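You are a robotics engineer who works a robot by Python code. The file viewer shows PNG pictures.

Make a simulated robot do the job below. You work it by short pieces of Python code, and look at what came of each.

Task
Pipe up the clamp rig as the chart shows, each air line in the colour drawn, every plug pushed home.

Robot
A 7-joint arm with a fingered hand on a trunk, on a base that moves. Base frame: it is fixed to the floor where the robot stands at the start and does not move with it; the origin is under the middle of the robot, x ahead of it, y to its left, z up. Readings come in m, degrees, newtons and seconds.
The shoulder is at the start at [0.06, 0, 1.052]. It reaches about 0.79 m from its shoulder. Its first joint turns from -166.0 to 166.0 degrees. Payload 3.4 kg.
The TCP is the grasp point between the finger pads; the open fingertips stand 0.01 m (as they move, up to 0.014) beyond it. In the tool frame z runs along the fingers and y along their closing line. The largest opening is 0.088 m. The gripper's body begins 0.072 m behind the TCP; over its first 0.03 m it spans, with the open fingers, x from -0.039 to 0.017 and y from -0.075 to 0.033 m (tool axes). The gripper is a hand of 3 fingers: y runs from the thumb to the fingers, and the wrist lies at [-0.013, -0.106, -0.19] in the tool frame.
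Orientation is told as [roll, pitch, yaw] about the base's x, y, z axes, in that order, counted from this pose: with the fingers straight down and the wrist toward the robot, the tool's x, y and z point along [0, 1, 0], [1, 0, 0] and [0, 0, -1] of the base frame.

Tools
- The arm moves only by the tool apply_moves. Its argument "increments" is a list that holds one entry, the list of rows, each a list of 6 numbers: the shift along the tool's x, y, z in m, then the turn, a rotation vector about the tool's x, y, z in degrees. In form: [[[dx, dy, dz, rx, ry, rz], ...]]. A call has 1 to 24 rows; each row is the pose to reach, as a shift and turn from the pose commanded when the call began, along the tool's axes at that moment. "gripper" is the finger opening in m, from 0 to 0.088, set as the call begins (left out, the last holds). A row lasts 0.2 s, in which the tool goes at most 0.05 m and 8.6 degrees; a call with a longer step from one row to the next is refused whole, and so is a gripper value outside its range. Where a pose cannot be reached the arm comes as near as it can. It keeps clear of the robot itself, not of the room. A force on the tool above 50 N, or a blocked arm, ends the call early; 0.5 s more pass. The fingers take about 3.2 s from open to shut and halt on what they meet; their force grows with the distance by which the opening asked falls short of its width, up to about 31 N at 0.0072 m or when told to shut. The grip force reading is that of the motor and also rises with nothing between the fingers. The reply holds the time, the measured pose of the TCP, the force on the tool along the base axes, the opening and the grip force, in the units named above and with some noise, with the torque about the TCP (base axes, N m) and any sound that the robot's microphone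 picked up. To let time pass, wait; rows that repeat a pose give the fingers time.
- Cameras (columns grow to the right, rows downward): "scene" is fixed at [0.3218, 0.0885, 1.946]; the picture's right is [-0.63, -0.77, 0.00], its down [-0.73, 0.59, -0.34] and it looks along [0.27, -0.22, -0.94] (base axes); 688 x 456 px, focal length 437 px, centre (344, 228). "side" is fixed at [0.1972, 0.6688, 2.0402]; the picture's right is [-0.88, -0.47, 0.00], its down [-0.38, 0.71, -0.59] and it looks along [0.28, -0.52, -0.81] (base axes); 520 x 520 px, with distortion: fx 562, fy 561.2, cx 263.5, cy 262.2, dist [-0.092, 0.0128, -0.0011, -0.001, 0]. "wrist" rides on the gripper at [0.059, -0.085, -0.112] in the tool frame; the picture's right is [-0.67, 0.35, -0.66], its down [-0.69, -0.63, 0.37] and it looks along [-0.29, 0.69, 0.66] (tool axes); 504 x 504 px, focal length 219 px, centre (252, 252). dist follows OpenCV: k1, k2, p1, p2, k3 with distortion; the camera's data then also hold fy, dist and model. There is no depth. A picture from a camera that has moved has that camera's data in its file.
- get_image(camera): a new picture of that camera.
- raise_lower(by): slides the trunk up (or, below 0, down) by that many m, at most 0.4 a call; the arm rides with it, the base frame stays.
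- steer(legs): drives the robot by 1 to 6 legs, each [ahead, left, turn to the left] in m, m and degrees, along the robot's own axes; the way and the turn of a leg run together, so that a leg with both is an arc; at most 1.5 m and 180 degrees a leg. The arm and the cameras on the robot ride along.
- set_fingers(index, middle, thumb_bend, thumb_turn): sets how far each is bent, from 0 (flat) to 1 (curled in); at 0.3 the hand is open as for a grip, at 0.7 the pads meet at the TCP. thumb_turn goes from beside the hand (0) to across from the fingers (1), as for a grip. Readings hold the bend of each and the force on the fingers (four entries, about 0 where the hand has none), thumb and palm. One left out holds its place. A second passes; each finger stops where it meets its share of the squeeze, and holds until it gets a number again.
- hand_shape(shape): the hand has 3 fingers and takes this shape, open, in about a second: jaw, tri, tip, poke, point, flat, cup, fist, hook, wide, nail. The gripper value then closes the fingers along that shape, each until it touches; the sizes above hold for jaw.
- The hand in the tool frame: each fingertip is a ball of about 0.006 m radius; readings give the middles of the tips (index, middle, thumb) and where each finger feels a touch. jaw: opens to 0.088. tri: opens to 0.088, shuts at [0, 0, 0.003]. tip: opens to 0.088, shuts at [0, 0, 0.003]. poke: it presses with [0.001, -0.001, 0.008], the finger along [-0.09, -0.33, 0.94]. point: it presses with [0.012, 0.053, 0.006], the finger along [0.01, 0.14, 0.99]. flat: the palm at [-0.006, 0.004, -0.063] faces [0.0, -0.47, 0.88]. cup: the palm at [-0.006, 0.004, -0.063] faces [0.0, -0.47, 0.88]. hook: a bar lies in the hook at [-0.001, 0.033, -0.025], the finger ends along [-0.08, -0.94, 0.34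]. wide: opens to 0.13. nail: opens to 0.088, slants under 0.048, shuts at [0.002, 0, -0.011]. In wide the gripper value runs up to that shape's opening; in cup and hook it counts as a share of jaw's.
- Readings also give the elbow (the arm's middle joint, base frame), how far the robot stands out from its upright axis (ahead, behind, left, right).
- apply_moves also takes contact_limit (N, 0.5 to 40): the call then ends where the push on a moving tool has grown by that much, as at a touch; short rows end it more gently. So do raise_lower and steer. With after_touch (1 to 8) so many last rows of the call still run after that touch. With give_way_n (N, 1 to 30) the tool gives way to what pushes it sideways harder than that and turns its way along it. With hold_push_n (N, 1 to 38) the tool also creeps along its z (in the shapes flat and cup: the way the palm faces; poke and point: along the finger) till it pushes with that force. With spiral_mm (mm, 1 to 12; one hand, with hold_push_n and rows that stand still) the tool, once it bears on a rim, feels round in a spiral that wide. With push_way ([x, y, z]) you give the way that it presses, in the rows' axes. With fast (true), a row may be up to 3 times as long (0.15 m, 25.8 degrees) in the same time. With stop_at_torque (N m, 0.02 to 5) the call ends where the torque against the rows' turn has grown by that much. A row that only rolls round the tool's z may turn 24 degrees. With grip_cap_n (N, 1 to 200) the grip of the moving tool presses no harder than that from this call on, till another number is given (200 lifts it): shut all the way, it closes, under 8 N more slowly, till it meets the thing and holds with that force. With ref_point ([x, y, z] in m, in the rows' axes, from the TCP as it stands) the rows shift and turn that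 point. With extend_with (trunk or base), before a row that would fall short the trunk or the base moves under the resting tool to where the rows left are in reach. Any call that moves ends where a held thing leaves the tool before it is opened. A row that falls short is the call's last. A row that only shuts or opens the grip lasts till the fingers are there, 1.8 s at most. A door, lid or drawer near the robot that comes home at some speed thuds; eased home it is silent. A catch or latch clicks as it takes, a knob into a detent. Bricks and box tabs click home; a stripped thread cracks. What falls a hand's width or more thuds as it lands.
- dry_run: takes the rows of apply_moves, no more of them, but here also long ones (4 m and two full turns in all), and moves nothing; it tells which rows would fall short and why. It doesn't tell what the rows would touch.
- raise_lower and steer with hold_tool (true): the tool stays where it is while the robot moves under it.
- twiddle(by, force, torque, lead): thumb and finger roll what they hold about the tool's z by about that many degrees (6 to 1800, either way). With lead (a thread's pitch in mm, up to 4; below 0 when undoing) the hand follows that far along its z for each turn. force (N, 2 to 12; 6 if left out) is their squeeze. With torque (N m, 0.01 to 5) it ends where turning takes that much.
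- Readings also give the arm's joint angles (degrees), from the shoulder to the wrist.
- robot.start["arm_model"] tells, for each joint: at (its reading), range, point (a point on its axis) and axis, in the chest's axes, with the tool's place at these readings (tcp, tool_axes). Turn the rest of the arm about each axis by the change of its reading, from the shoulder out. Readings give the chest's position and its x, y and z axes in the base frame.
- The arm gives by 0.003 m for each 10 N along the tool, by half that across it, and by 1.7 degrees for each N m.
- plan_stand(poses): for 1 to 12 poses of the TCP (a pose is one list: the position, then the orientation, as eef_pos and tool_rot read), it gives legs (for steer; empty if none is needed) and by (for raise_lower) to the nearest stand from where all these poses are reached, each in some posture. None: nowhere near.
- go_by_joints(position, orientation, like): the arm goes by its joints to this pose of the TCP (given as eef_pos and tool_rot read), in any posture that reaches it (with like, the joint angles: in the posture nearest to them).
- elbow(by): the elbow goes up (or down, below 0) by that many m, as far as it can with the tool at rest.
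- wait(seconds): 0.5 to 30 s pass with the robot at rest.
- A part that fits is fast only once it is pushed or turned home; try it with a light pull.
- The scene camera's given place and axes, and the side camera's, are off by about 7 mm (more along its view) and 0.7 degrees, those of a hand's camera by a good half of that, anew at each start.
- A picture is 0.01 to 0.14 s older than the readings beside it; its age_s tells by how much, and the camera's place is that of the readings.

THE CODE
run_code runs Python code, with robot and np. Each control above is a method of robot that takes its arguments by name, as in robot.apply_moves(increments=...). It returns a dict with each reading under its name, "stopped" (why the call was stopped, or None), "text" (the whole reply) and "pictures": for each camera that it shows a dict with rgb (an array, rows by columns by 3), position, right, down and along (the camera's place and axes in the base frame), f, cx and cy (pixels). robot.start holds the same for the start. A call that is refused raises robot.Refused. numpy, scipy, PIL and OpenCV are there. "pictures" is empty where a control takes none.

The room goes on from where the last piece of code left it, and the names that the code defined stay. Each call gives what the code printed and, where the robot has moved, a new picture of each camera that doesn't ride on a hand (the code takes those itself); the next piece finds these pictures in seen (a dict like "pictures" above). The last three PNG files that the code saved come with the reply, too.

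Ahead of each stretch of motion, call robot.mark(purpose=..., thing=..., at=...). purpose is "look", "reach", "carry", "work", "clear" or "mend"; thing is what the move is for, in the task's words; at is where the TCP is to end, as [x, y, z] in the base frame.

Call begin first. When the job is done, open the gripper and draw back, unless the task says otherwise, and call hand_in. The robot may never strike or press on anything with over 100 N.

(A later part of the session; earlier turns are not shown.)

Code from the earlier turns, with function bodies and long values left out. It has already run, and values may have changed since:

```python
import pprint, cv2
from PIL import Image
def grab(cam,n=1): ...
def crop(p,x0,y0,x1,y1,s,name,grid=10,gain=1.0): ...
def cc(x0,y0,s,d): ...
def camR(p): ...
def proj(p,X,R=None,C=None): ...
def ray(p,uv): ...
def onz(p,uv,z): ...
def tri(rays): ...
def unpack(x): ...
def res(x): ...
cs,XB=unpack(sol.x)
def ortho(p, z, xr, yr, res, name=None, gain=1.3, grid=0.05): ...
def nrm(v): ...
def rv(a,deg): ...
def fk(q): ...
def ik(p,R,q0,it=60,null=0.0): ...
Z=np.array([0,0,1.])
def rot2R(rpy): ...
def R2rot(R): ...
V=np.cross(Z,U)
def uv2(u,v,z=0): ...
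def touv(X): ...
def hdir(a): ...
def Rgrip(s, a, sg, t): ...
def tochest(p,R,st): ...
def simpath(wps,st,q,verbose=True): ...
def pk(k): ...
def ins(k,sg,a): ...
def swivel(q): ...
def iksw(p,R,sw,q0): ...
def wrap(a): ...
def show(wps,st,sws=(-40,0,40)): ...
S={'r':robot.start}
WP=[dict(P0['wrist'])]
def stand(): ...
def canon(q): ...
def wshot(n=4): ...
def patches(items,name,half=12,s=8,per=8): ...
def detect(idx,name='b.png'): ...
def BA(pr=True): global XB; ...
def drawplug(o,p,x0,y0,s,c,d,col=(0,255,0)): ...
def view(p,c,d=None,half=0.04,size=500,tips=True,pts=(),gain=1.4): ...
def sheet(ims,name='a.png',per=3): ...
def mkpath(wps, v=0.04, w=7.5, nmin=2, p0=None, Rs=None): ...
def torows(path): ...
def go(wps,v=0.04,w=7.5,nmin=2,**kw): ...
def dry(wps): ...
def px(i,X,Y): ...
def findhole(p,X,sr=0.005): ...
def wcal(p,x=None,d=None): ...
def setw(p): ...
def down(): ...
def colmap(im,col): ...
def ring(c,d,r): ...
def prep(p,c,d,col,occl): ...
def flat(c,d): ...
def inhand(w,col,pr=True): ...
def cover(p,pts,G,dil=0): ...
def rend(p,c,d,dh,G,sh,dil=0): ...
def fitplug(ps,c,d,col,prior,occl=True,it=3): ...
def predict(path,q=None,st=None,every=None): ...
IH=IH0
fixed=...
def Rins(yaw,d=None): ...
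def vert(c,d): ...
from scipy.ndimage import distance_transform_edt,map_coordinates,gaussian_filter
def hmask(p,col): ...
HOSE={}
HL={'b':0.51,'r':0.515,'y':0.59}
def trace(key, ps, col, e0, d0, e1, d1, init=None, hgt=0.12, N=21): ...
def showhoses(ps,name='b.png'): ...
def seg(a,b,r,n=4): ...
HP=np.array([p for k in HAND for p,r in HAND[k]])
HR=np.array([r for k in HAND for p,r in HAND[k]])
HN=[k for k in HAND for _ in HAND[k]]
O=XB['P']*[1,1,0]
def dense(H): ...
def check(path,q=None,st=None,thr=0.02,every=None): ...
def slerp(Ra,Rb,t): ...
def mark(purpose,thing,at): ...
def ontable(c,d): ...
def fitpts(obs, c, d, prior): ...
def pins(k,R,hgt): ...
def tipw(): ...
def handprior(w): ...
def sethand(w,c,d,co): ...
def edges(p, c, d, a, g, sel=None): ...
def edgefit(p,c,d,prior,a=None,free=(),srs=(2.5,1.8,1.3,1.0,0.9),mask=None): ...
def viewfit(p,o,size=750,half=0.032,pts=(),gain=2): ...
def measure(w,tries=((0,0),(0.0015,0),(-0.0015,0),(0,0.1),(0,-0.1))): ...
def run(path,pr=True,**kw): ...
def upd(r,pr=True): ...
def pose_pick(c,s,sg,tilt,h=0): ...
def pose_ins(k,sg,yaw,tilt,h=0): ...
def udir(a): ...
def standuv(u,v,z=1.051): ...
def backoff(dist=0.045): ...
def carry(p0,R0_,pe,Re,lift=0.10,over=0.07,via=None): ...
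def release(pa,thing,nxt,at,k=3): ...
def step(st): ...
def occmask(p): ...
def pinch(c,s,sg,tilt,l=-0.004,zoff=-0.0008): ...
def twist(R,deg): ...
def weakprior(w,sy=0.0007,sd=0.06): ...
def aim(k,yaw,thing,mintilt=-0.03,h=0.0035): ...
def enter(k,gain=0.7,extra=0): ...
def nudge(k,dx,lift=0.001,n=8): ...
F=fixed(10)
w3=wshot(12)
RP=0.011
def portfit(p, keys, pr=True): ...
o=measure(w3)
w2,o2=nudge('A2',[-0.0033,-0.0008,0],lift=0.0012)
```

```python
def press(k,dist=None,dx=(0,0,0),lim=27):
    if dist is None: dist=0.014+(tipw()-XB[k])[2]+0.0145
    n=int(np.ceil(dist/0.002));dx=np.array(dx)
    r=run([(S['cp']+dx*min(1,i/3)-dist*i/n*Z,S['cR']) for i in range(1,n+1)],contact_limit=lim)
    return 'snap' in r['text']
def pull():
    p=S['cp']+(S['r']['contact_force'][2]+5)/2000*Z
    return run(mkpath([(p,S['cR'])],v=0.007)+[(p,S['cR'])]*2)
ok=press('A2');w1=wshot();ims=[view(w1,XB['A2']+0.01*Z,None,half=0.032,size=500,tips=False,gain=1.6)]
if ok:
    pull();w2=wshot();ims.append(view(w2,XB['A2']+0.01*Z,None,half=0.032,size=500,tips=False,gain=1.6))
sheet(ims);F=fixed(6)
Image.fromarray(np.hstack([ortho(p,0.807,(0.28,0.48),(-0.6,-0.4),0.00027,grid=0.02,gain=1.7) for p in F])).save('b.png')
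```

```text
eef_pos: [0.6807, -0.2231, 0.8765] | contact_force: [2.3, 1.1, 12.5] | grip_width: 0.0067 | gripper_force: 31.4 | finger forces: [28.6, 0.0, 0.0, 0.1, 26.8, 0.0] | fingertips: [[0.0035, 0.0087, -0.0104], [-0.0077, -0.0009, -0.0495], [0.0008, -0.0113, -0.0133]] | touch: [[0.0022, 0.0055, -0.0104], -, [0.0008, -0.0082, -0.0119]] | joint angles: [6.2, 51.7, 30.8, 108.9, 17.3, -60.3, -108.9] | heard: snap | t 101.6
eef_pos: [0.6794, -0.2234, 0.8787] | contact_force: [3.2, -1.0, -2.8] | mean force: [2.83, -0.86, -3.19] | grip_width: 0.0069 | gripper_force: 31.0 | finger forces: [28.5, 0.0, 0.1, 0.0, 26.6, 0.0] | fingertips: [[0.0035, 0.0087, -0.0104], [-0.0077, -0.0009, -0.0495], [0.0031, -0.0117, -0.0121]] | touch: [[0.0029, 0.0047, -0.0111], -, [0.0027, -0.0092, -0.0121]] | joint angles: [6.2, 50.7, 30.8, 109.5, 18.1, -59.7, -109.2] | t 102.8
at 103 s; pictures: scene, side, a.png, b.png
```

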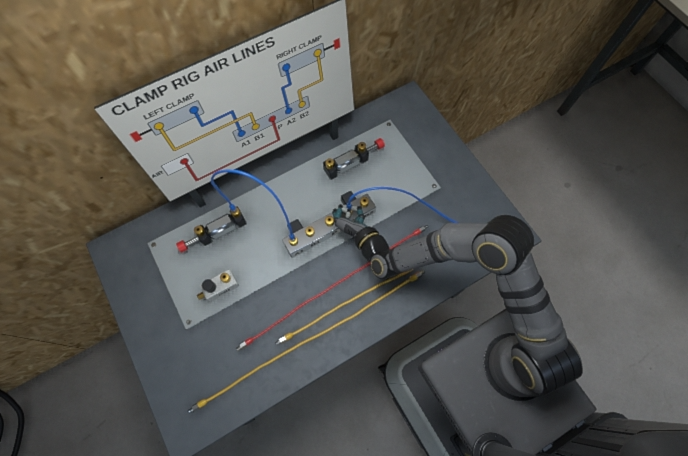

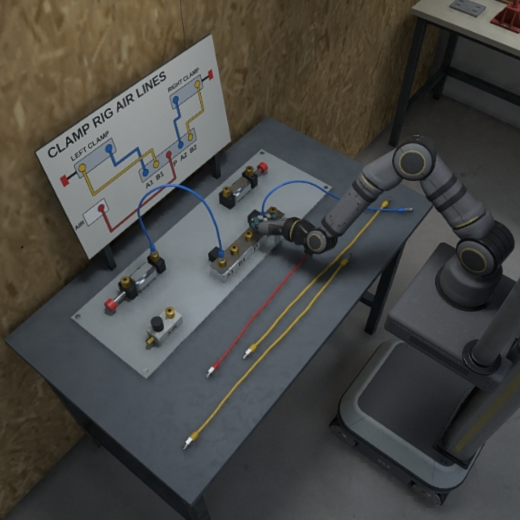

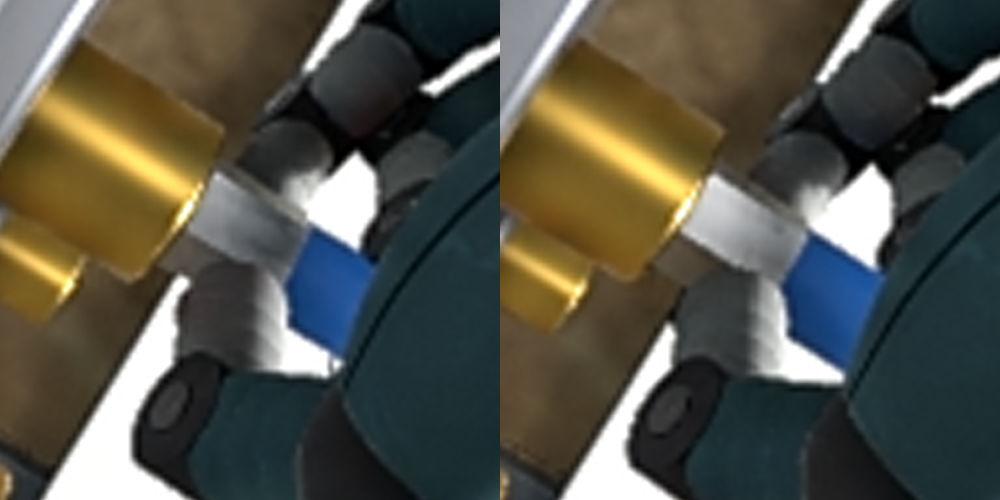

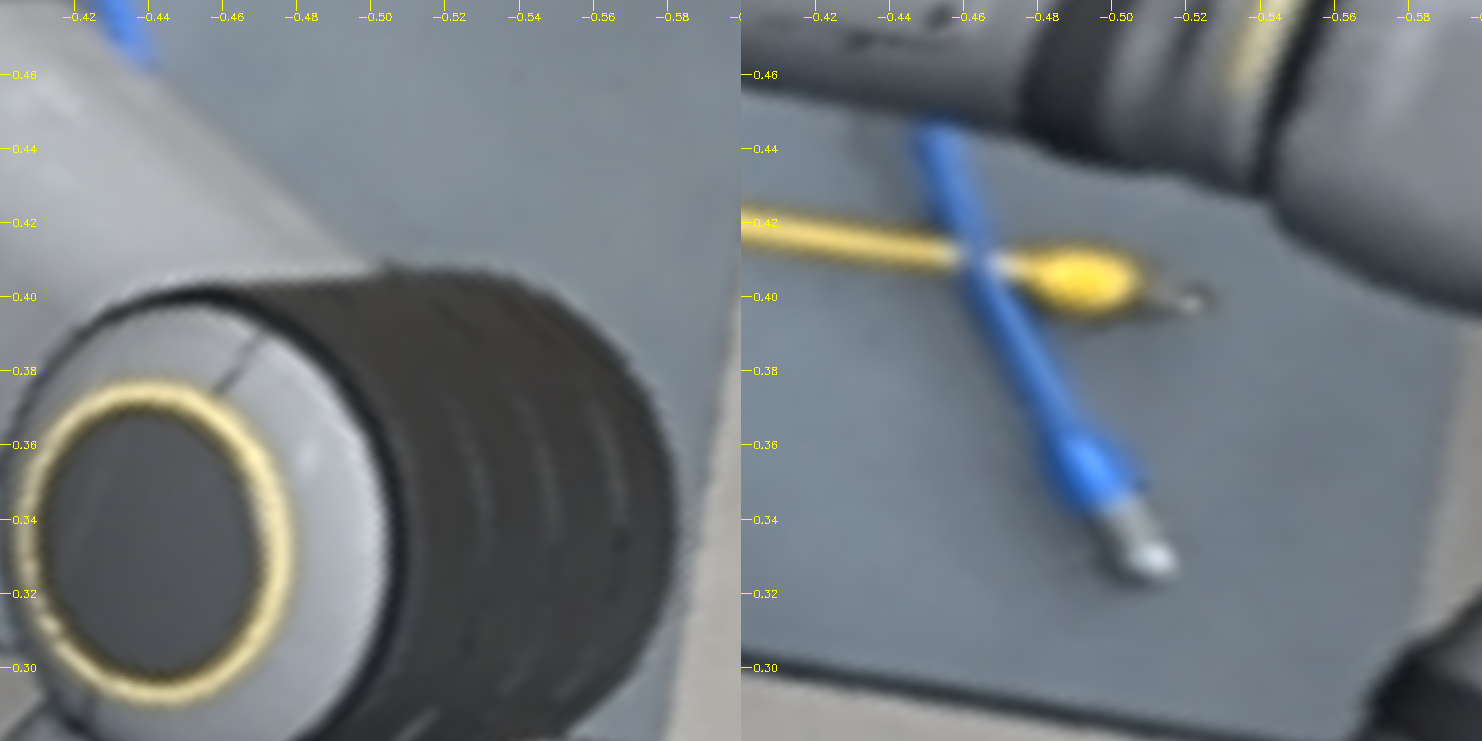

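```python
DZ=-0.08
cR_,sR_,co=fitplug([F[1]],np.array([0.346,-0.5,0.808]),nrm([-0.82,-0.57,-0.08]),'b',ontable,occl=False);print(cR_,sR_,co)
trace('B2',F+[w2],'b',XB['A2']+0.014*Z,-Z,cR_,sR_)
pg,Rp=pose_pick(cR_,sR_,-1,20)
pa=mkpath([(backoff(),S['cR']),(uv2(0.16,-0.15,0.96),slerp(S['cR'],Rp,0.45)),(pg+0.09*Z+0.03*V,Rp),(pg+0.035*Z,Rp)]);q=check(pa,every=4)
q1=check(mkpath([(pg,Rp)],p0=pa[-1][0],Rs=Rp),q)
for yaw in (60,45):
  pe,Re=pose_ins('RA',-1,yaw,22,0.01)
  for fr,tw in ((0.5,0),(0.8,0),(0.5,-20),(0.5,20)):
    Rm=slerp(Rp,Re,fr);Rm=rv(-Rm[:,0],tw)@Rm
    print(yaw,fr,tw);check(carry(pg,Rp,pe,Re,lift=0.08,over=0.05,via=[(uv2(0.3,-0.05,0.95),Rm)]),q1)
```

```text
[ 0.3471 -0.4955  0.8082] [-0.806  -0.5864 -0.0805] 1.1484176203654006
B2 cost 92 top 0.977
 row 3 [  10.   37.   42.  127.   42.  -72. -101.] elbow z 1.24 sw -24
 row 7 [ 23.  19.  52. 137.  68. -67. -89.] elbow z 1.29 sw -15
 row 11 [ 39.   5.  49. 143.  84. -49. -82.] elbow z 1.31 sw -4
 row 15 [ 54.  13.  35. 141.  82. -37. -77.] elbow z 1.30 sw -7
 row 17 [ 55.  18.  32. 143.  72. -38. -68.] elbow z 1.29 sw -10
 err 0.000 margin 4 maxdq 8 | pP/index 9@0; hoseB2/index 9@0; pA2/index 11@0; pA2/thumb 12@0; hoseB2/thumb 14@0; hoseB2/middle 18@0
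 row 2 [ 54.  28.  30. 141.  62. -44. -60.] elbow z 1.27 sw -14
 err 0.000 margin 5 maxdq 5 | table/index -4@2; table/thumb -3@2; hoseB2/thumb 7@2; hoseB2/index 9@2; hoseB2/middle 14@2; table/middle 19@2
60 0.5 0
 row 21 [ 17.  71.  31.  62. 131.  18. -93.] elbow z 1.11 sw -30
 err 0.000 margin 6 maxdq 10 | hoseB2/wrist -24@20; hoseB2/forearm -23@21; table/index -3@0; table/thumb -2@0; hoseB2/thumb 7@0; hoseB2/index 9@0; hoseB2/middle 15@0; pRA/thumb 20@21
60 0.8 0
 row 23 [  25.   78.   49.   62.  139.   11. -119.] elbow z 1.08 sw -49
 err 0.000 margin 6 maxdq 11 | hoseB2/wrist -23@22; hoseB2/forearm -23@23; table/index -3@0; table/thumb -2@0; hoseB2/thumb 7@0; hoseB2/index 9@0; hoseB2/middle 15@0; pRA/thumb 20@23
60 0.5 -20
 row 21 [  26.   80.   52.   62.  143.   10. -125.] elbow z 1.08 sw -52
 err 0.000 margin 6 maxdq 15 | hoseB2/forearm -24@21; hoseB2/wrist -23@20; table/index -3@0; table/thumb -2@0; hoseB2/thumb 7@0; hoseB2/index 9@0; hoseB2/middle 15@0; pRA/thumb 20@21
60 0.5 20
 row 21 [ 32.  91.  71.  62.  15.  -8. -18.] elbow z 1.04 sw -75
 err 0.000 margin 6 maxdq 12 | hoseB2/forearm -26@21; hoseB2/wrist -24@20; table/index -3@0; table/thumb -2@0; hoseB2/thumb 7@0; hoseB2/index 9@0; hoseB2/middle 15@0; pRA/thumb 20@21
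45 0.5 0
 row 21 [ 27.  83.  62.  69.  12. -29.   3.] elbow z 1.07 sw -63
 err 0.000 margin 6 maxdq 21 | hoseB2/wrist -36@19; hoseB2/forearm -26@20; table/index -3@0; table/thumb -2@0; hoseB2/thumb 7@0; hoseB2/index 9@0; hoseB2/middle 15@0; pRA/thumb 19@21; hoseB2/palm 20@17
45 0.8 0
 row 23 [ 31.  92.  74.  69.  12. -31. -13.] elbow z 1.03 sw -79
 err 0.000 margin 6 maxdq 22 | hoseB2/wrist -36@21; hoseB2/forearm -26@22; table/index -3@0; table/thumb -2@0; hoseB2/thumb 7@0; hoseB2/index 9@0; hoseB2/palm 14@19; hoseB2/middle 15@0; pRA/thumb 19@23
45 0.5 -20
 row 21 [-43.  91. -73.  69. 164.  30. -15.] elbow z 1.04 sw 77
 err 0.018 margin 0 maxdq 50 | hoseB2/wrist -33@19; hoseB2/forearm -27@20; table/index -3@0; table/thumb -2@0; hoseB2/thumb 7@0; hoseB2/index 9@0; hoseB2/middle 15@0; pRA/thumb 19@21
45 0.5 20
 row 21 [ 26.  81.  59.  69.  12. -29.   7.] elbow z 1.07 sw -59
 err 0.000 margin 6 maxdq 11 | hoseB2/wrist -37@19; hoseB2/forearm -26@20; table/index -3@0; table/thumb -2@0; hoseB2/thumb 7@0; hoseB2/index 9@0; hoseB2/palm 11@17; hoseB2/middle 15@0; pRA/thumb 19@21
at 103 s; pictures: none, as the robot has not moved
```

```python
def release(pa,thing,nxt,at,k=2):
    p=S['cp']-0.0015*Z
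    mark('clear',thing,pa[0][0]);run([(p,S['cR'])]*2+[(p-0.003*nrm(S['cR'][:,2]*[1,1,0]),S['cR'])],gripper=0.028)
    mark('reach',nxt,at);run(pa)
release(pa,'second blue plug in A2','second blue air line, free plug',pg)
w=wshot();F=fixed()
c,d,co=fitplug([w],cR_,sR_,'b',ontable);print(c,d,co)
o=edgefit(w,c,d,ontable);print(o['c'],o['d'],o['score'])
sheet([view(w,c,d),viewfit(w,o,size=500,gain=1.5),cv2.resize(w['rgb'],(500,500))])
from scipy.optimize import minimize
def elastica(e0,d0,e1,d1,L,T0,Lg=0.15):
    a=e0-d0*0.0205;b=e1-d1*0.0205;n=len(T0);l=L/n;wz=(n-np.arange(n)-0.5)*l*l/Lg**3
    def f(x):
        X=x.reshape(-1,3);nr=np.linalg.norm(X,axis=1)[:,None];T=X/nr;D=np.diff(np.vstack([-d0,T,d1]),axis=0);k=np.ones((n+1,1));k[[0,-1]]=2
        gap=a+l*T.sum(0)-b;E=(k*D*D).sum()/(2*l)+wz@T[:,2]+1e5*gap@gap
        g=((k*D)[:-1]-(k*D)[1:])/l+2e5*l*gap;g[:,2]+=wz;g=(g-T*(g*T).sum(1)[:,None])/nr
        return E,g.ravel()
    T=minimize(f,T0.ravel(),jac=True,method='L-BFGS-B').x.reshape(-1,3);T/=np.linalg.norm(T,axis=1)[:,None]
    return T,np.vstack([a,a+l*np.cumsum(T,0)])
def checkheld(path,key,col,port,q=None,st=None,every=4):
    H=HOSE[key][1:-1];T=np.diff(H,axis=0);T/=np.linalg.norm(T,axis=1)[:,None]
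    q=np.array(S['r']['joint angles']) if q is None else q;st=stand() if st is None else st;out=[]
    for i,(p,R) in enumerate(path):
        T,P=elastica(XB[port]+0.014*Z,-Z,p+R@IH['c'],R@IH['d'],HL[col],T);P=dense(P)[:-3]
        q,e=ik(*tochest(p,R,st),q);pts=fk(q)[2]@rv(Z,st[2]).T+[st[0],st[1],st[3]]
        m=[j for j,n in enumerate(HN) if n in('palm','wrist','cam')]
        X=np.vstack([p+HP[m]@R.T,np.linspace(pts[5],pts[3],8)]);rr=np.concatenate([HR[m],np.linspace(0.04,0.055,8)]);nn=[HN[j] for j in m]+['forearm']*8
        dd=np.linalg.norm(X[:,None]-P[None],axis=2).min(1)-rr-0.004
        oh={k:np.linalg.norm(dense(h)[:,None]-P[None],axis=2).min()-0.007 for k,h in HOSE.items() if k!=key};ko=min(oh,key=oh.get)
        out.append('%d:%s%.0f,%s%.0f,top%.2f,v%.2f'%(i,nn[dd.argmin()][0],dd.min()*1000,ko+'=',oh[ko]*1000,P[:,2].max(),((P-O)@V).max()))
    print(' '.join(out[::-1][::2][::-1]));return P
```

```text
eef_pos: [0.6782, -0.2206, 0.8789] | contact_force: [-0.2, 0.5, 0.3] | grip_width: 0.0299 | gripper_force: 0.0 | finger forces: [0.1, 0.0, 0.0, 0.0, 0.1, 0.1] | fingertips: [[0.0012, 0.0219, -0.0111], [-0.0068, -0.0021, -0.0439], [0.0018, -0.0218, -0.0112]] | joint angles: [5.9, 50.8, 30.8, 109.7, 18.2, -60.1, -109.1] | t 104.0
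eef_pos: [0.3448, -0.4988, 0.8328] | contact_force: [0.6, -0.8, -0.3] | grip_width: 0.0284 | gripper_force: 0.0 | finger forces: [0.1, 0.0, 0.1, 0.0, 0.0, 0.0] | fingertips: [[0.0008, 0.0203, -0.0108], [-0.007, -0.0032, -0.0398], [0.0021, -0.0208, -0.012]] | joint angles: [54.4, 19.0, 32.3, 142.5, 71.7, -38.7, -67.6] | t 108.3
[ 0.3457 -0.4966  0.8079] [-0.8178 -0.573  -0.0533] 14.038161062860308
[ 0.3458 -0.4966  0.8079] [-0.8197 -0.5701 -0.055 ] 20.109809618340496
at 108 s; pictures: scene, side, a.png
```

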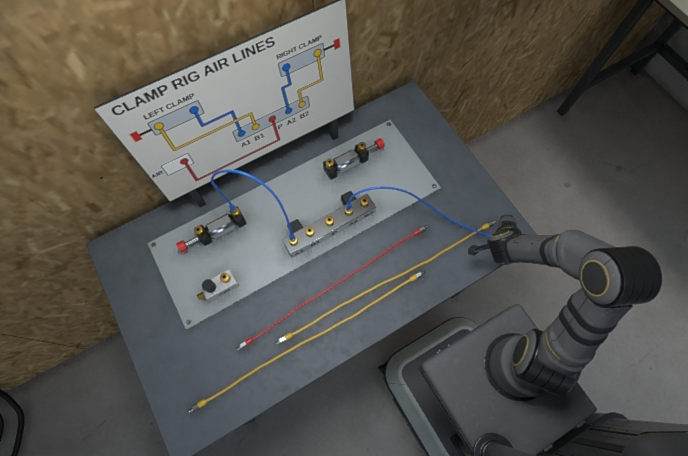

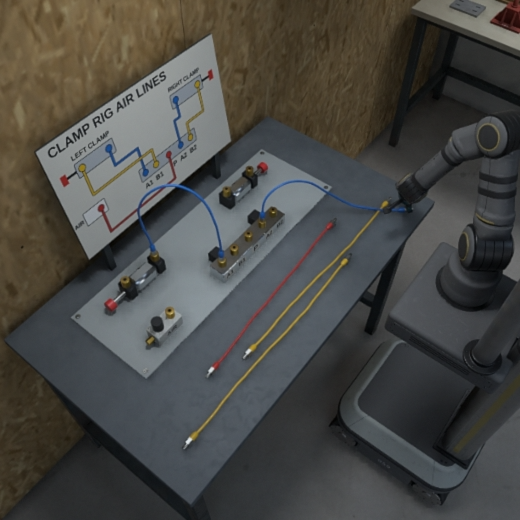

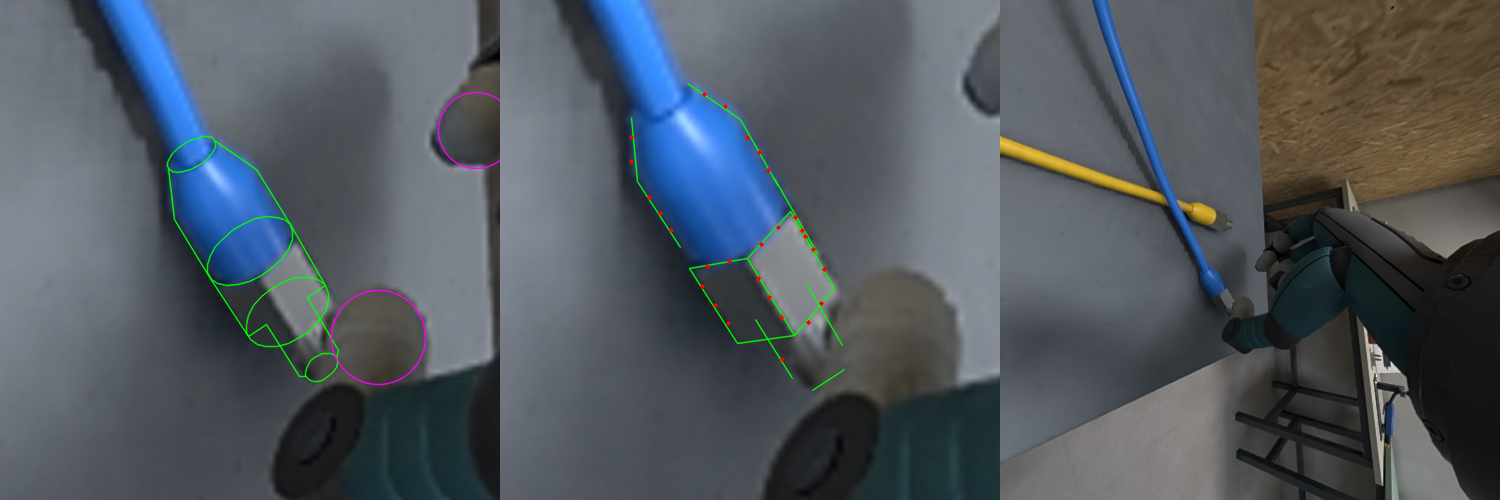

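```python
trace('B2',F+[w],'b',XB['A2']+0.014*Z,-Z,c,d)
r=pinch(c,d,-1,20,l=-0.005)
wa=wshot();o=measure(wa)
sheet([viewfit(wa,o,size=600,gain=1.4)])
H=HOSE['B2'][1:-1];T0=np.diff(H,axis=0)
for Lg in (0.12,0.15,0.2,0.3): print(Lg,np.abs(elastica(XB['A2']+0.014*Z,-Z,c,d,0.51,T0/0.0255,Lg)[1]-H).max(0))
Ri=Rins(60);p_=pins('RA',Ri,0.018)
pa=carry(S['cp'],S['cR'],p_,Ri,lift=0.08,over=0.05,via=[(uv2(0.31,0.02,0.95),slerp(S['cR'],Ri,0.6))])
Hk=HOSE.pop('B2');check(pa,every=4);HOSE['B2']=Hk
checkheld(pa,'B2','b','A2');
```

```text
B2 cost 22 top 0.978
eef_pos: [0.3456, -0.4983, 0.798] | contact_force: [0.3, -0.2, 0.3] | grip_width: 0.0284 | gripper_force: 0.2 | finger forces: [0.0, 0.0, 0.1, 0.0, 0.0, 0.0] | fingertips: [[0.0008, 0.0203, -0.0108], [-0.007, -0.0032, -0.0398], [0.0021, -0.0208, -0.012]] | joint angles: [52.2, 28.8, 29.9, 140.5, 63.9, -44.5, -59.8] | t 109.7
eef_pos: [0.3455, -0.4984, 0.798] | contact_force: [-0.6, -0.4, 0.4] | mean force: [-0.03, -0.09, 0.1] | grip_width: 0.0095 | gripper_force: 9.7 | finger forces: [7.9, 0.0, 0.0, 0.1, 8.2, 0.0] | fingertips: [[0.0036, 0.009, -0.0109], [-0.0071, -0.0032, -0.0449], [0.0019, -0.0132, -0.0125]] | touch: [[0.002, 0.0057, -0.0093], -, [0.0008, -0.0082, -0.0112]] | joint angles: [52.2, 28.8, 29.9, 140.5, 63.8, -44.5, -59.8] | t 111.5
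tips z [0.807  0.8091]
fits ['7.1:0.70', '5.7:0.65', '8.2:0.68', '6.5:0.63', '6.9:0.69', '7.0:0.70']
in hand c [-0.0012 -0.0012 -0.0104] d [-0.9162  0.0306  0.3996] tilt 23.6 pinch at -0.0042 axis off [-0.0001  0.0007 -0.0003] cost 8.2 | world d [-0.7996 -0.5973 -0.0621] tip [ 0.3244 -0.5127  0.8064]
0.12 [0.0213 0.0196 0.0539]
0.15 [0.0082 0.0033 0.0128]
0.2 [0.0234 0.0135 0.0303]
0.3 [0.0266 0.015  0.0353]
 row 3 [ 52.  22.  33. 139.  76. -39. -67.] elbow z 1.28 sw -12
 row 7 [ 55.  19.  42. 123. 109. -26. -94.] elbow z 1.29 sw -12
 row 11 [  58.   37.   51.  100.  125.  -20. -109.] elbow z 1.25 sw -29
 row 15 [  45.   51.   51.   85.  126.   -9. -103.] elbow z 1.20 sw -37
 row 19 [ 21.  62.  36.  68. 132.   9. -93.] elbow z 1.15 sw -31
 row 21 [ 18.  68.  33.  64. 133.  12. -94.] elbow z 1.12 sw -31
 err 0.000 margin 6 maxdq 9 | table/index -4@0; table/thumb -3@0; table/middle 19@0
1:p36,B1=163,top0.98,v0.00 3:p36,B1=163,top1.00,v0.00 5:p36,B1=163,top1.02,v0.03 7:p36,B1=161,top1.05,v0.05 9:p36,B1=155,top1.08,v0.07 11:p36,B1=147,top1.10,v0.08 13:p36,B1=134,top1.12,v0.10 15:p37,B1=122,top1.13,v0.10 17:p37,B1=129,top1.14,v0.12 19:p37,B1=154,top1.14,v0.14 21:p37,B1=158,top1.13,v0.15
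at 112 s; pictures: scene, side, a.png
```

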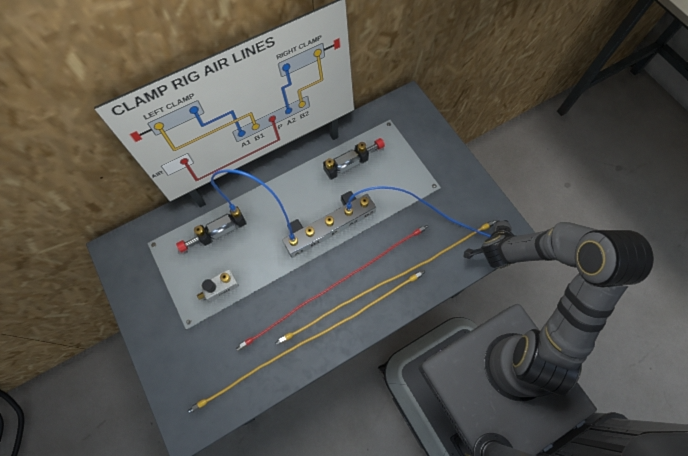

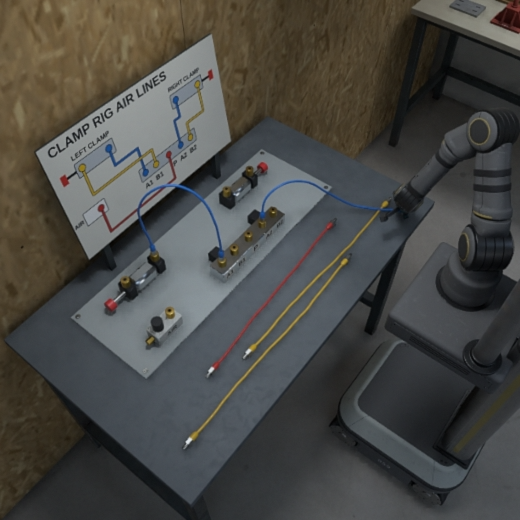

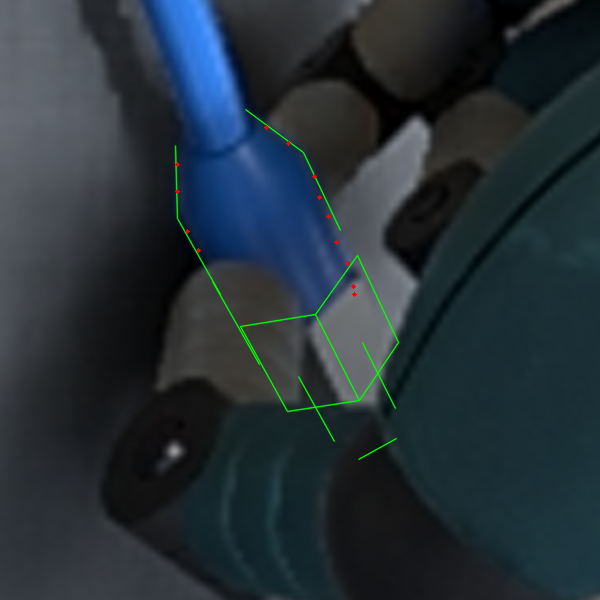

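```python
mark('carry','second blue plug to the right clamp, inner port',p_)
r=run(pa,gripper=0.0,grip_cap_n=200)
im=WP[15]['f32'];R_,G_,B_=im[...,0],im[...,1],im[...,2]
teal=(((G_-R_)/(G_+6)>0.15)&(np.abs(B_-G_)/(G_+6)<0.25)).astype(np.uint8)
teal=cv2.morphologyEx(cv2.morphologyEx(teal,cv2.MORPH_CLOSE,np.ones((3,3))),cv2.MORPH_OPEN,np.ones((7,7)));teal[:245]=0
TEAL=cv2.dilate(teal,np.ones((5,5)))>0
occopen=occmask
def occmask(p):
    if p['tips'][0][1]-p['tips'][2][1]>0.03: return occopen(p)
    m=np.zeros((504,504),np.uint8);t=p['tips'][2]
    for a,r in seg(t,t+[0,-0.016,-0.003],0.0072,12)+seg(t+[0.002,-0.021,-0.002],t+[0.002,-0.023,-0.03],0.0075,8):
        X=p['tp']+p['tR']@a;uv=proj(p,X);cv2.circle(m,(int(uv[0]*8-4),int(uv[1]*8-4)),int(8*r*p['f']/((X-p['C'])@p['R'][:,2])),1,-1,8,3)
    return (m>0)|TEAL
def colfit(w,col):
    c,d,co=fitplug([w],w['tp']+w['tR']@IH['c'],w['tR']@IH['d'],col,weakprior(w,0.0003,0.02));sethand(w,c,d,co);return c,d
F=fixed();wc=wshot();c,d=colfit(wc,'b');o=measure(wc);print(tipw()-XB['RA'])
detect([len(WP)-1])
sheet([viewfit(wc,o,pts=[XB['RA']],half=0.04,gain=1.5),cv2.resize(wc['rgb'],(750,750))]+[view(p,o['c'],o['d'],half=0.05,size=750,tips=False,pts=[XB['RA']]) for p in F],per=2)
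```

```text
eef_pos: [0.8219, -0.2574, 0.916] | contact_force: [-0.2, 0.5, -0.5] | grip_width: 0.0063 | gripper_force: 31.1 | finger forces: [27.7, 0.0, 0.1, 0.1, 29.8, 0.0] | fingertips: [[0.0021, 0.0093, -0.0102], [-0.007, -0.0028, -0.0492], [0.0014, -0.0114, -0.0128]] | touch: [[0.001, 0.0053, -0.0078], -, [0.0013, -0.0083, -0.0096]] | joint angles: [16.5, 67.7, 32.1, 62.8, 131.2, 12.3, -91.3] | t 116.4
in hand c [-0.0016 -0.0015 -0.0102] d [-0.9333 -0.038   0.3571] tilt 20.9 pinch at -0.0036 axis off [ 0.     -0.0003  0.    ] cost 33.7 | world d [-0.0803  0.007  -0.9967] tip [ 0.8121 -0.2639  0.8908]
fits ['8.4:0.58', '10.4:0.58', '7.6:0.58', '7.6:0.58', '8.5:0.58', '7.8:0.58']
in hand c [-0.0018 -0.0013 -0.0107] d [-0.9496 -0.0451  0.3103] tilt 18.1 pinch at -0.0037 axis off [-0.0001 -0.0001 -0.0003] cost 10.4 | world d [-0.1175 -0.0261 -0.9927] tip [ 0.8109 -0.2653  0.8908]
[-0.0031  0.0009  0.0179]
at 117 s; pictures: scene, side, b.png, a.png
```

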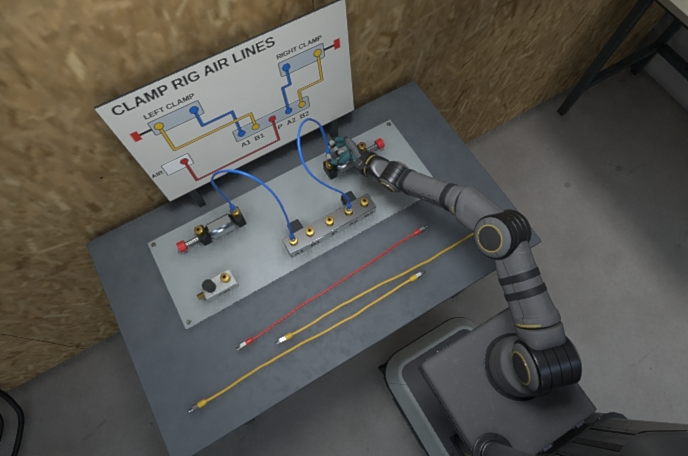

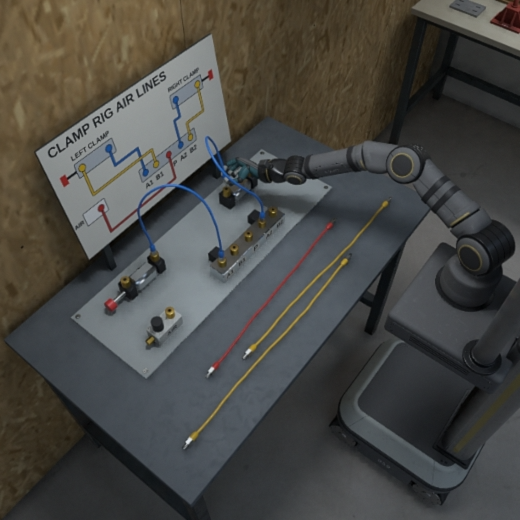

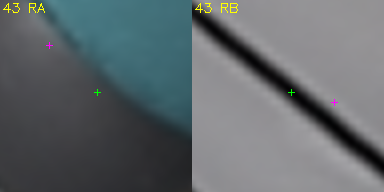

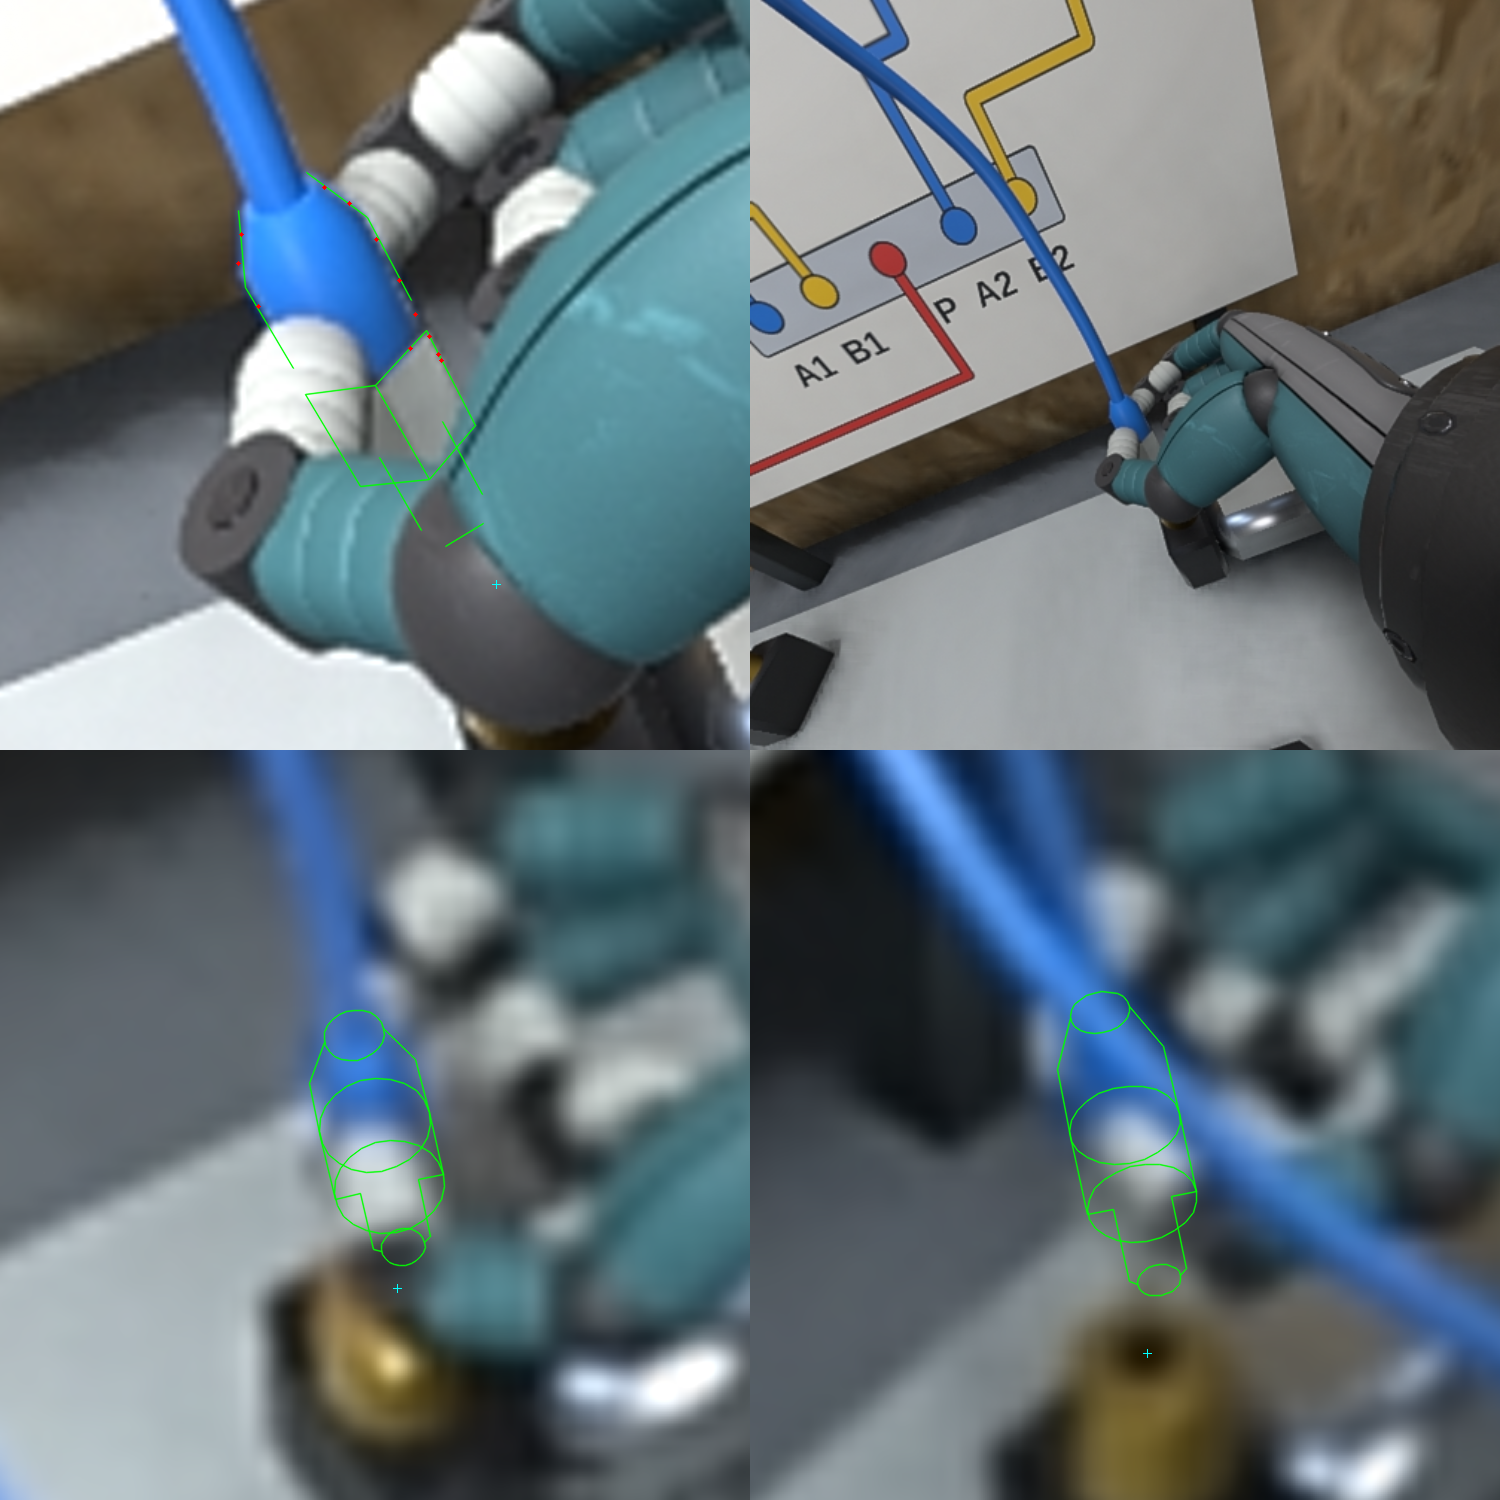

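```python
def both(w,col):
    c,d=colfit(w,col);o=measure(w);c=(c+o['c'])/2;d=nrm(d+o['d']);sethand(w,c,d,0);return o,c,d
def aim(k,yaw,thing,col=None,mintilt=-0.03,h=0.004):
    dd=IH['d'].copy();dd[2]=max(dd[2],mintilt);dd[1]=np.clip(dd[1]*0.7,-0.07,0.07)
    R=Rins(yaw,dd);p=pins(k,R,h);check(mkpath([(p-0.024*Z,R)]),thr=0.012)
    mark('work',thing,p-0.018*Z)
    go([(p+0.005*Z,R),(p,R)],v=0.008,w=5)
    F=fixed(8);w=wshot();o=both(w,col)[0] if col else measure(w);print('tip error',tipw()-XB[k],'cmd-meas',S['cp']-S['p']);return w,o,F
def overl(w,o,F,k):
    c=S['p']+S['R']@IH['c'];d=S['R']@IH['d']
    sheet([viewfit(w,o,pts=[XB[k]],gain=1.5,size=550,half=0.036)]+[view(p,c,d,half=0.04,size=550,tips=False,pts=[XB[k]],gain=1.7) for p in F]+[view(w,c+0.005*d,None,half=0.036,size=550,tips=False,gain=1.5)]+[view(p,c,None,half=0.04,size=550,tips=False,gain=1.7) for p in F])
HOSE.pop('B2')
both(wc,'b')
w1,o1,F=aim('RA',60,'second blue plug into the right clamp, inner port','b');overl(w1,o1,F,'RA')
```

```text
in hand c [-0.0016 -0.0015 -0.0102] d [-0.9333 -0.0378  0.3572] tilt 20.9 pinch at -0.0036 axis off [ 0.     -0.0003  0.    ] cost 33.6 | world d [-0.08    0.007  -0.9968] tip [ 0.8121 -0.2639  0.8908]
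fits ['8.5:0.58', '7.8:0.58', '7.8:0.58', '10.5:0.58', '8.5:0.59', '10.5:0.58']
in hand c [-0.0018 -0.0014 -0.0107] d [-0.9492 -0.046   0.3112] tilt 18.1 pinch at -0.0036 axis off [-0.0001 -0.0002 -0.0003] cost 10.5 | world d [-0.1175 -0.0249 -0.9928] tip [ 0.8108 -0.2653  0.8909]
in hand c [-0.0017 -0.0014 -0.0104] d [-0.9415 -0.0419  0.3343] tilt 19.5 pinch at -0.0036 axis off [-0.     -0.0002 -0.0002] cost 0.0 | world d [-0.0988 -0.0089 -0.9951] tip [ 0.8115 -0.2646  0.8908]
 row 2 [ 16.  75.  31.  59. 130.  22. -93.] elbow z 1.09 sw -30
 err 0.000 margin 32 maxdq 5 | pRA/thumb 4@2; pRA/index 7@2; pRA/middle 8@2
eef_pos: [0.8228, -0.2588, 0.9017] | contact_force: [-0.4, -0.1, -0.2] | grip_width: 0.0063 | gripper_force: 30.6 | finger forces: [28.1, 0.1, 0.1, 0.0, 30.4, 0.0] | fingertips: [[0.0021, 0.0093, -0.0102], [-0.007, -0.0028, -0.0492], [0.0014, -0.0114, -0.0128]] | touch: [[0.0015, 0.0059, -0.0079], -, [0.0012, -0.0079, -0.0096]] | joint angles: [16.5, 71.9, 31.1, 61.2, 130.3, 20.4, -92.3] | t 117.9
in hand c [-0.0016 -0.0013 -0.0101] d [-0.9274 -0.0341  0.3725] tilt 21.9 pinch at -0.0036 axis off [ 0.     -0.0002  0.0001] cost 34.7 | world d [ 0.0257  0.0305 -0.9992] tip [ 0.8161 -0.2649  0.8756]
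fits ['8.5:0.60', '8.4:0.60', '8.4:0.60', '8.4:0.60', '8.4:0.60', '8.5:0.60']
in hand c [-0.0019 -0.0013 -0.0105] d [-0.9422 -0.0397  0.3326] tilt 19.4 pinch at -0.0037 axis off [-0.0001 -0.0001 -0.0003] cost 8.5 | world d [-0.0055  0.0009 -1.    ] tip [ 0.815  -0.2661  0.8754]
in hand c [-0.0017 -0.0013 -0.0103] d [-0.935  -0.0369  0.3526] tilt 20.6 pinch at -0.0037 axis off [-0.     -0.0001 -0.0001] cost 0.0 | world d [ 0.0101  0.0157 -0.9998] tip [ 0.8155 -0.2655  0.8755]
tip error [0.0016 0.0008 0.0025] cmd-meas [-0.0008 -0.0006  0.0014]
at 118 s; pictures: scene, side, a.png
```

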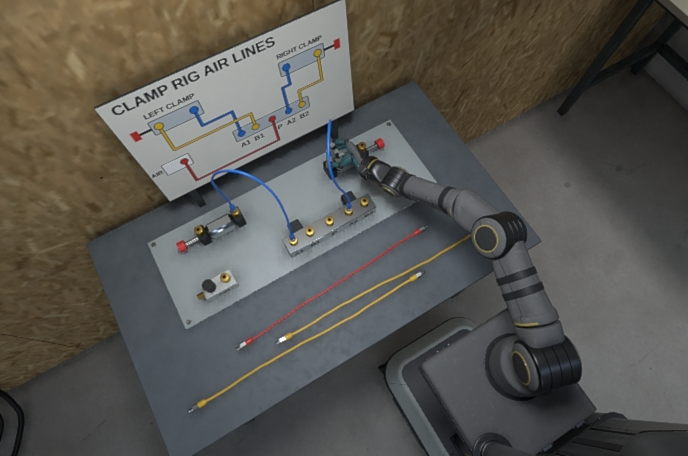

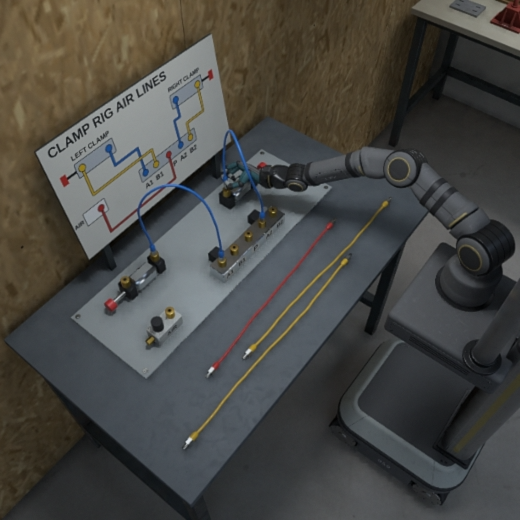

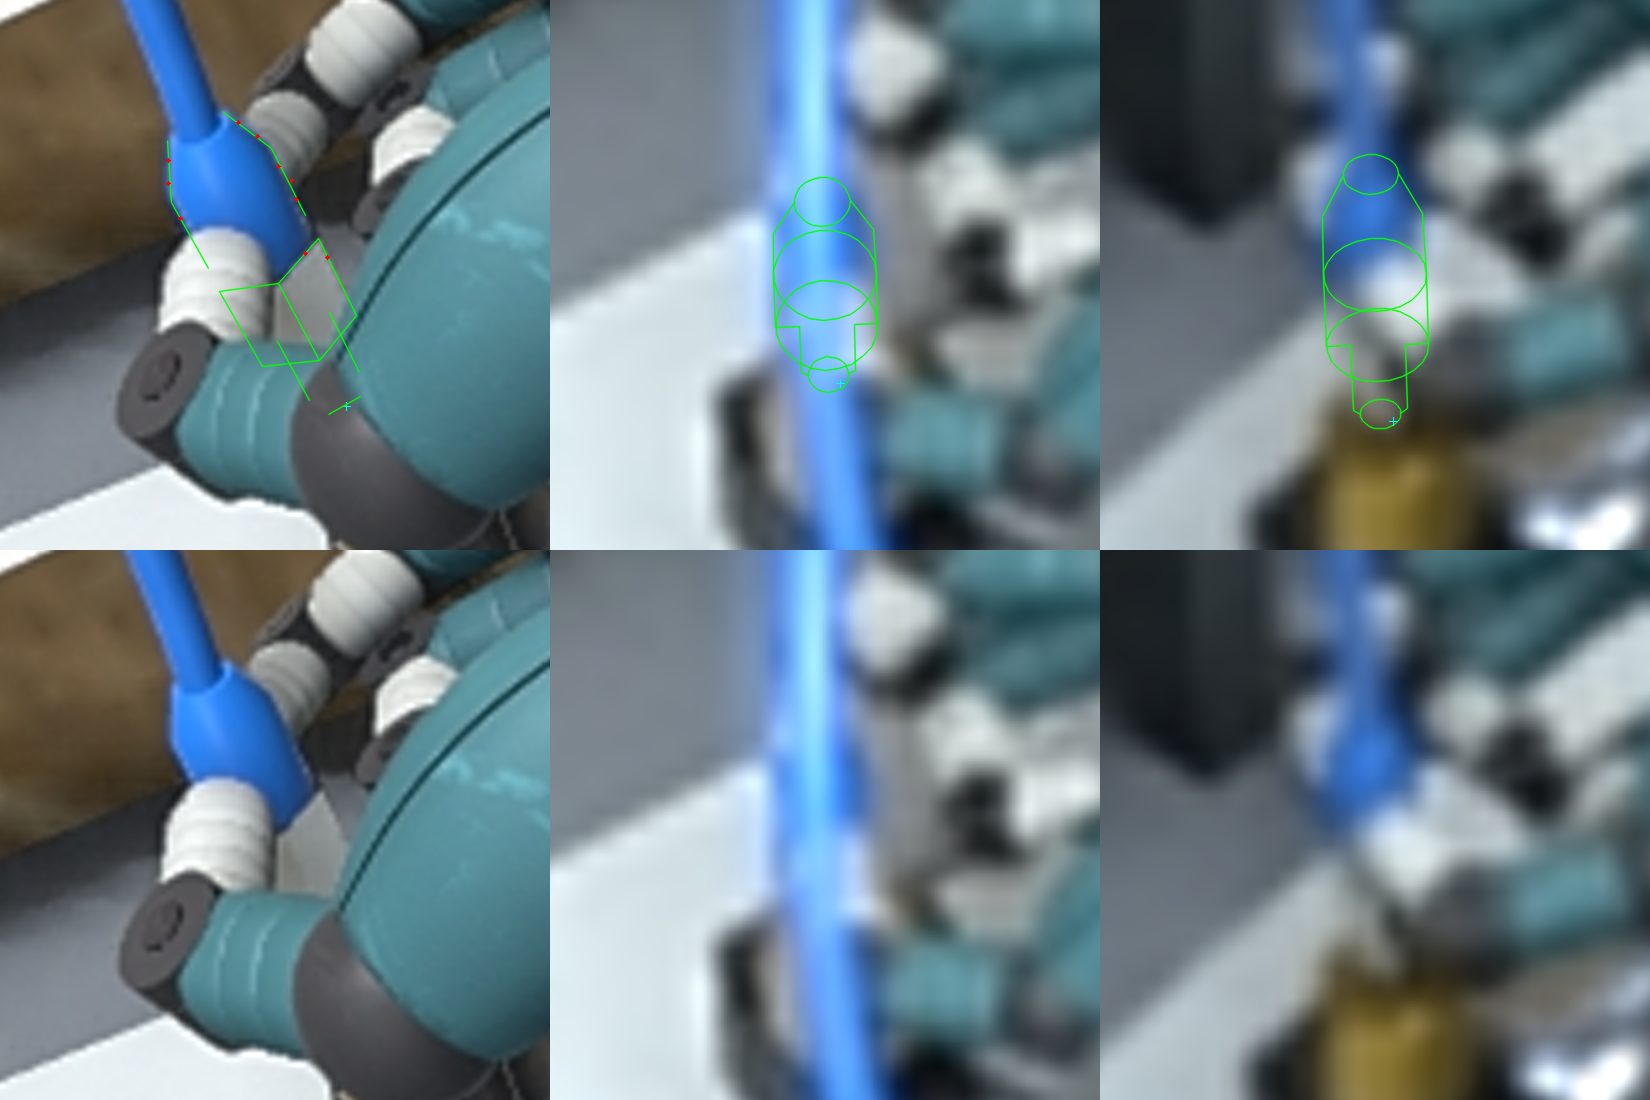

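```python
def enter(k,col=None,gain=1.0,extra=0,lim=5):
    e=tipw()-XB[k];err=-gain*e*[1,1,0]+extra;n=int(np.ceil((e[2]+0.006)/0.001))
    run([(S['cp']+err-0.001*(i-0.5)*Z,S['cR']) for i in range(1,n+2)],contact_limit=lim)
    print('rigid tip',tipw()-XB[k])
    F=fixed(8);w=wshot();o=both(w,col)[0] if col else measure(w);print('tip error',tipw()-XB[k]);return w,o,F
w2,o2,F=enter('RA','b',1.2);overl(w2,o2,F,'RA')
```

```text
eef_pos: [0.821, -0.2587, 0.899] | contact_force: [-0.3, 0.3, 0.0] | grip_width: 0.0065 | gripper_force: 30.9 | finger forces: [29.1, 0.0, 0.0, 0.1, 29.6, 0.0] | fingertips: [[0.0029, 0.008, -0.01], [-0.007, -0.0028, -0.0492], [0.0025, -0.0117, -0.0121]] | touch: [[0.0035, 0.0051, -0.01], -, [0.0015, -0.0085, -0.0111]] | joint angles: [16.5, 71.6, 30.6, 62.0, 131.2, 21.0, -92.9] | stopped in row 8: the force on the tool changed by as much as was asked; the commanded pose now lies on the row's line, as far along as the tool got | t 120.2
rigid tip [-0.0003  0.0009 -0.0002]
in hand c [-0.001  -0.0019 -0.0108] d [-0.918   0.0036  0.3966] tilt 23.4 pinch at -0.0035 axis off [-0.0005 -0.     -0.0011] cost 32.6 | world d [ 0.0684  0.029  -0.9972] tip [ 0.8148 -0.2648  0.8737]
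fits ['11.8:0.61', '11.6:0.61', '11.6:0.62', '11.6:0.62', '11.6:0.61', '11.6:0.61']
in hand c [-0.0013 -0.002  -0.0112] d [-0.9391 -0.022   0.3429] tilt 20.1 pinch at -0.0037 axis off [-0.0005 -0.0001 -0.0014] cost 11.8 | world d [ 0.0124  0.0003 -0.9999] tip [ 0.8128 -0.2659  0.8735]
in hand c [-0.0011 -0.0019 -0.011 ] d [-0.929  -0.0092  0.3699] tilt 21.7 pinch at -0.0036 axis off [-0.0005 -0.     -0.0013] cost 0.0 | world d [ 0.0404  0.0147 -0.9991] tip [ 0.8138 -0.2654  0.8736]
tip error [-0.0002  0.0009  0.0006]
at 121 s; pictures: scene, side, a.png
```

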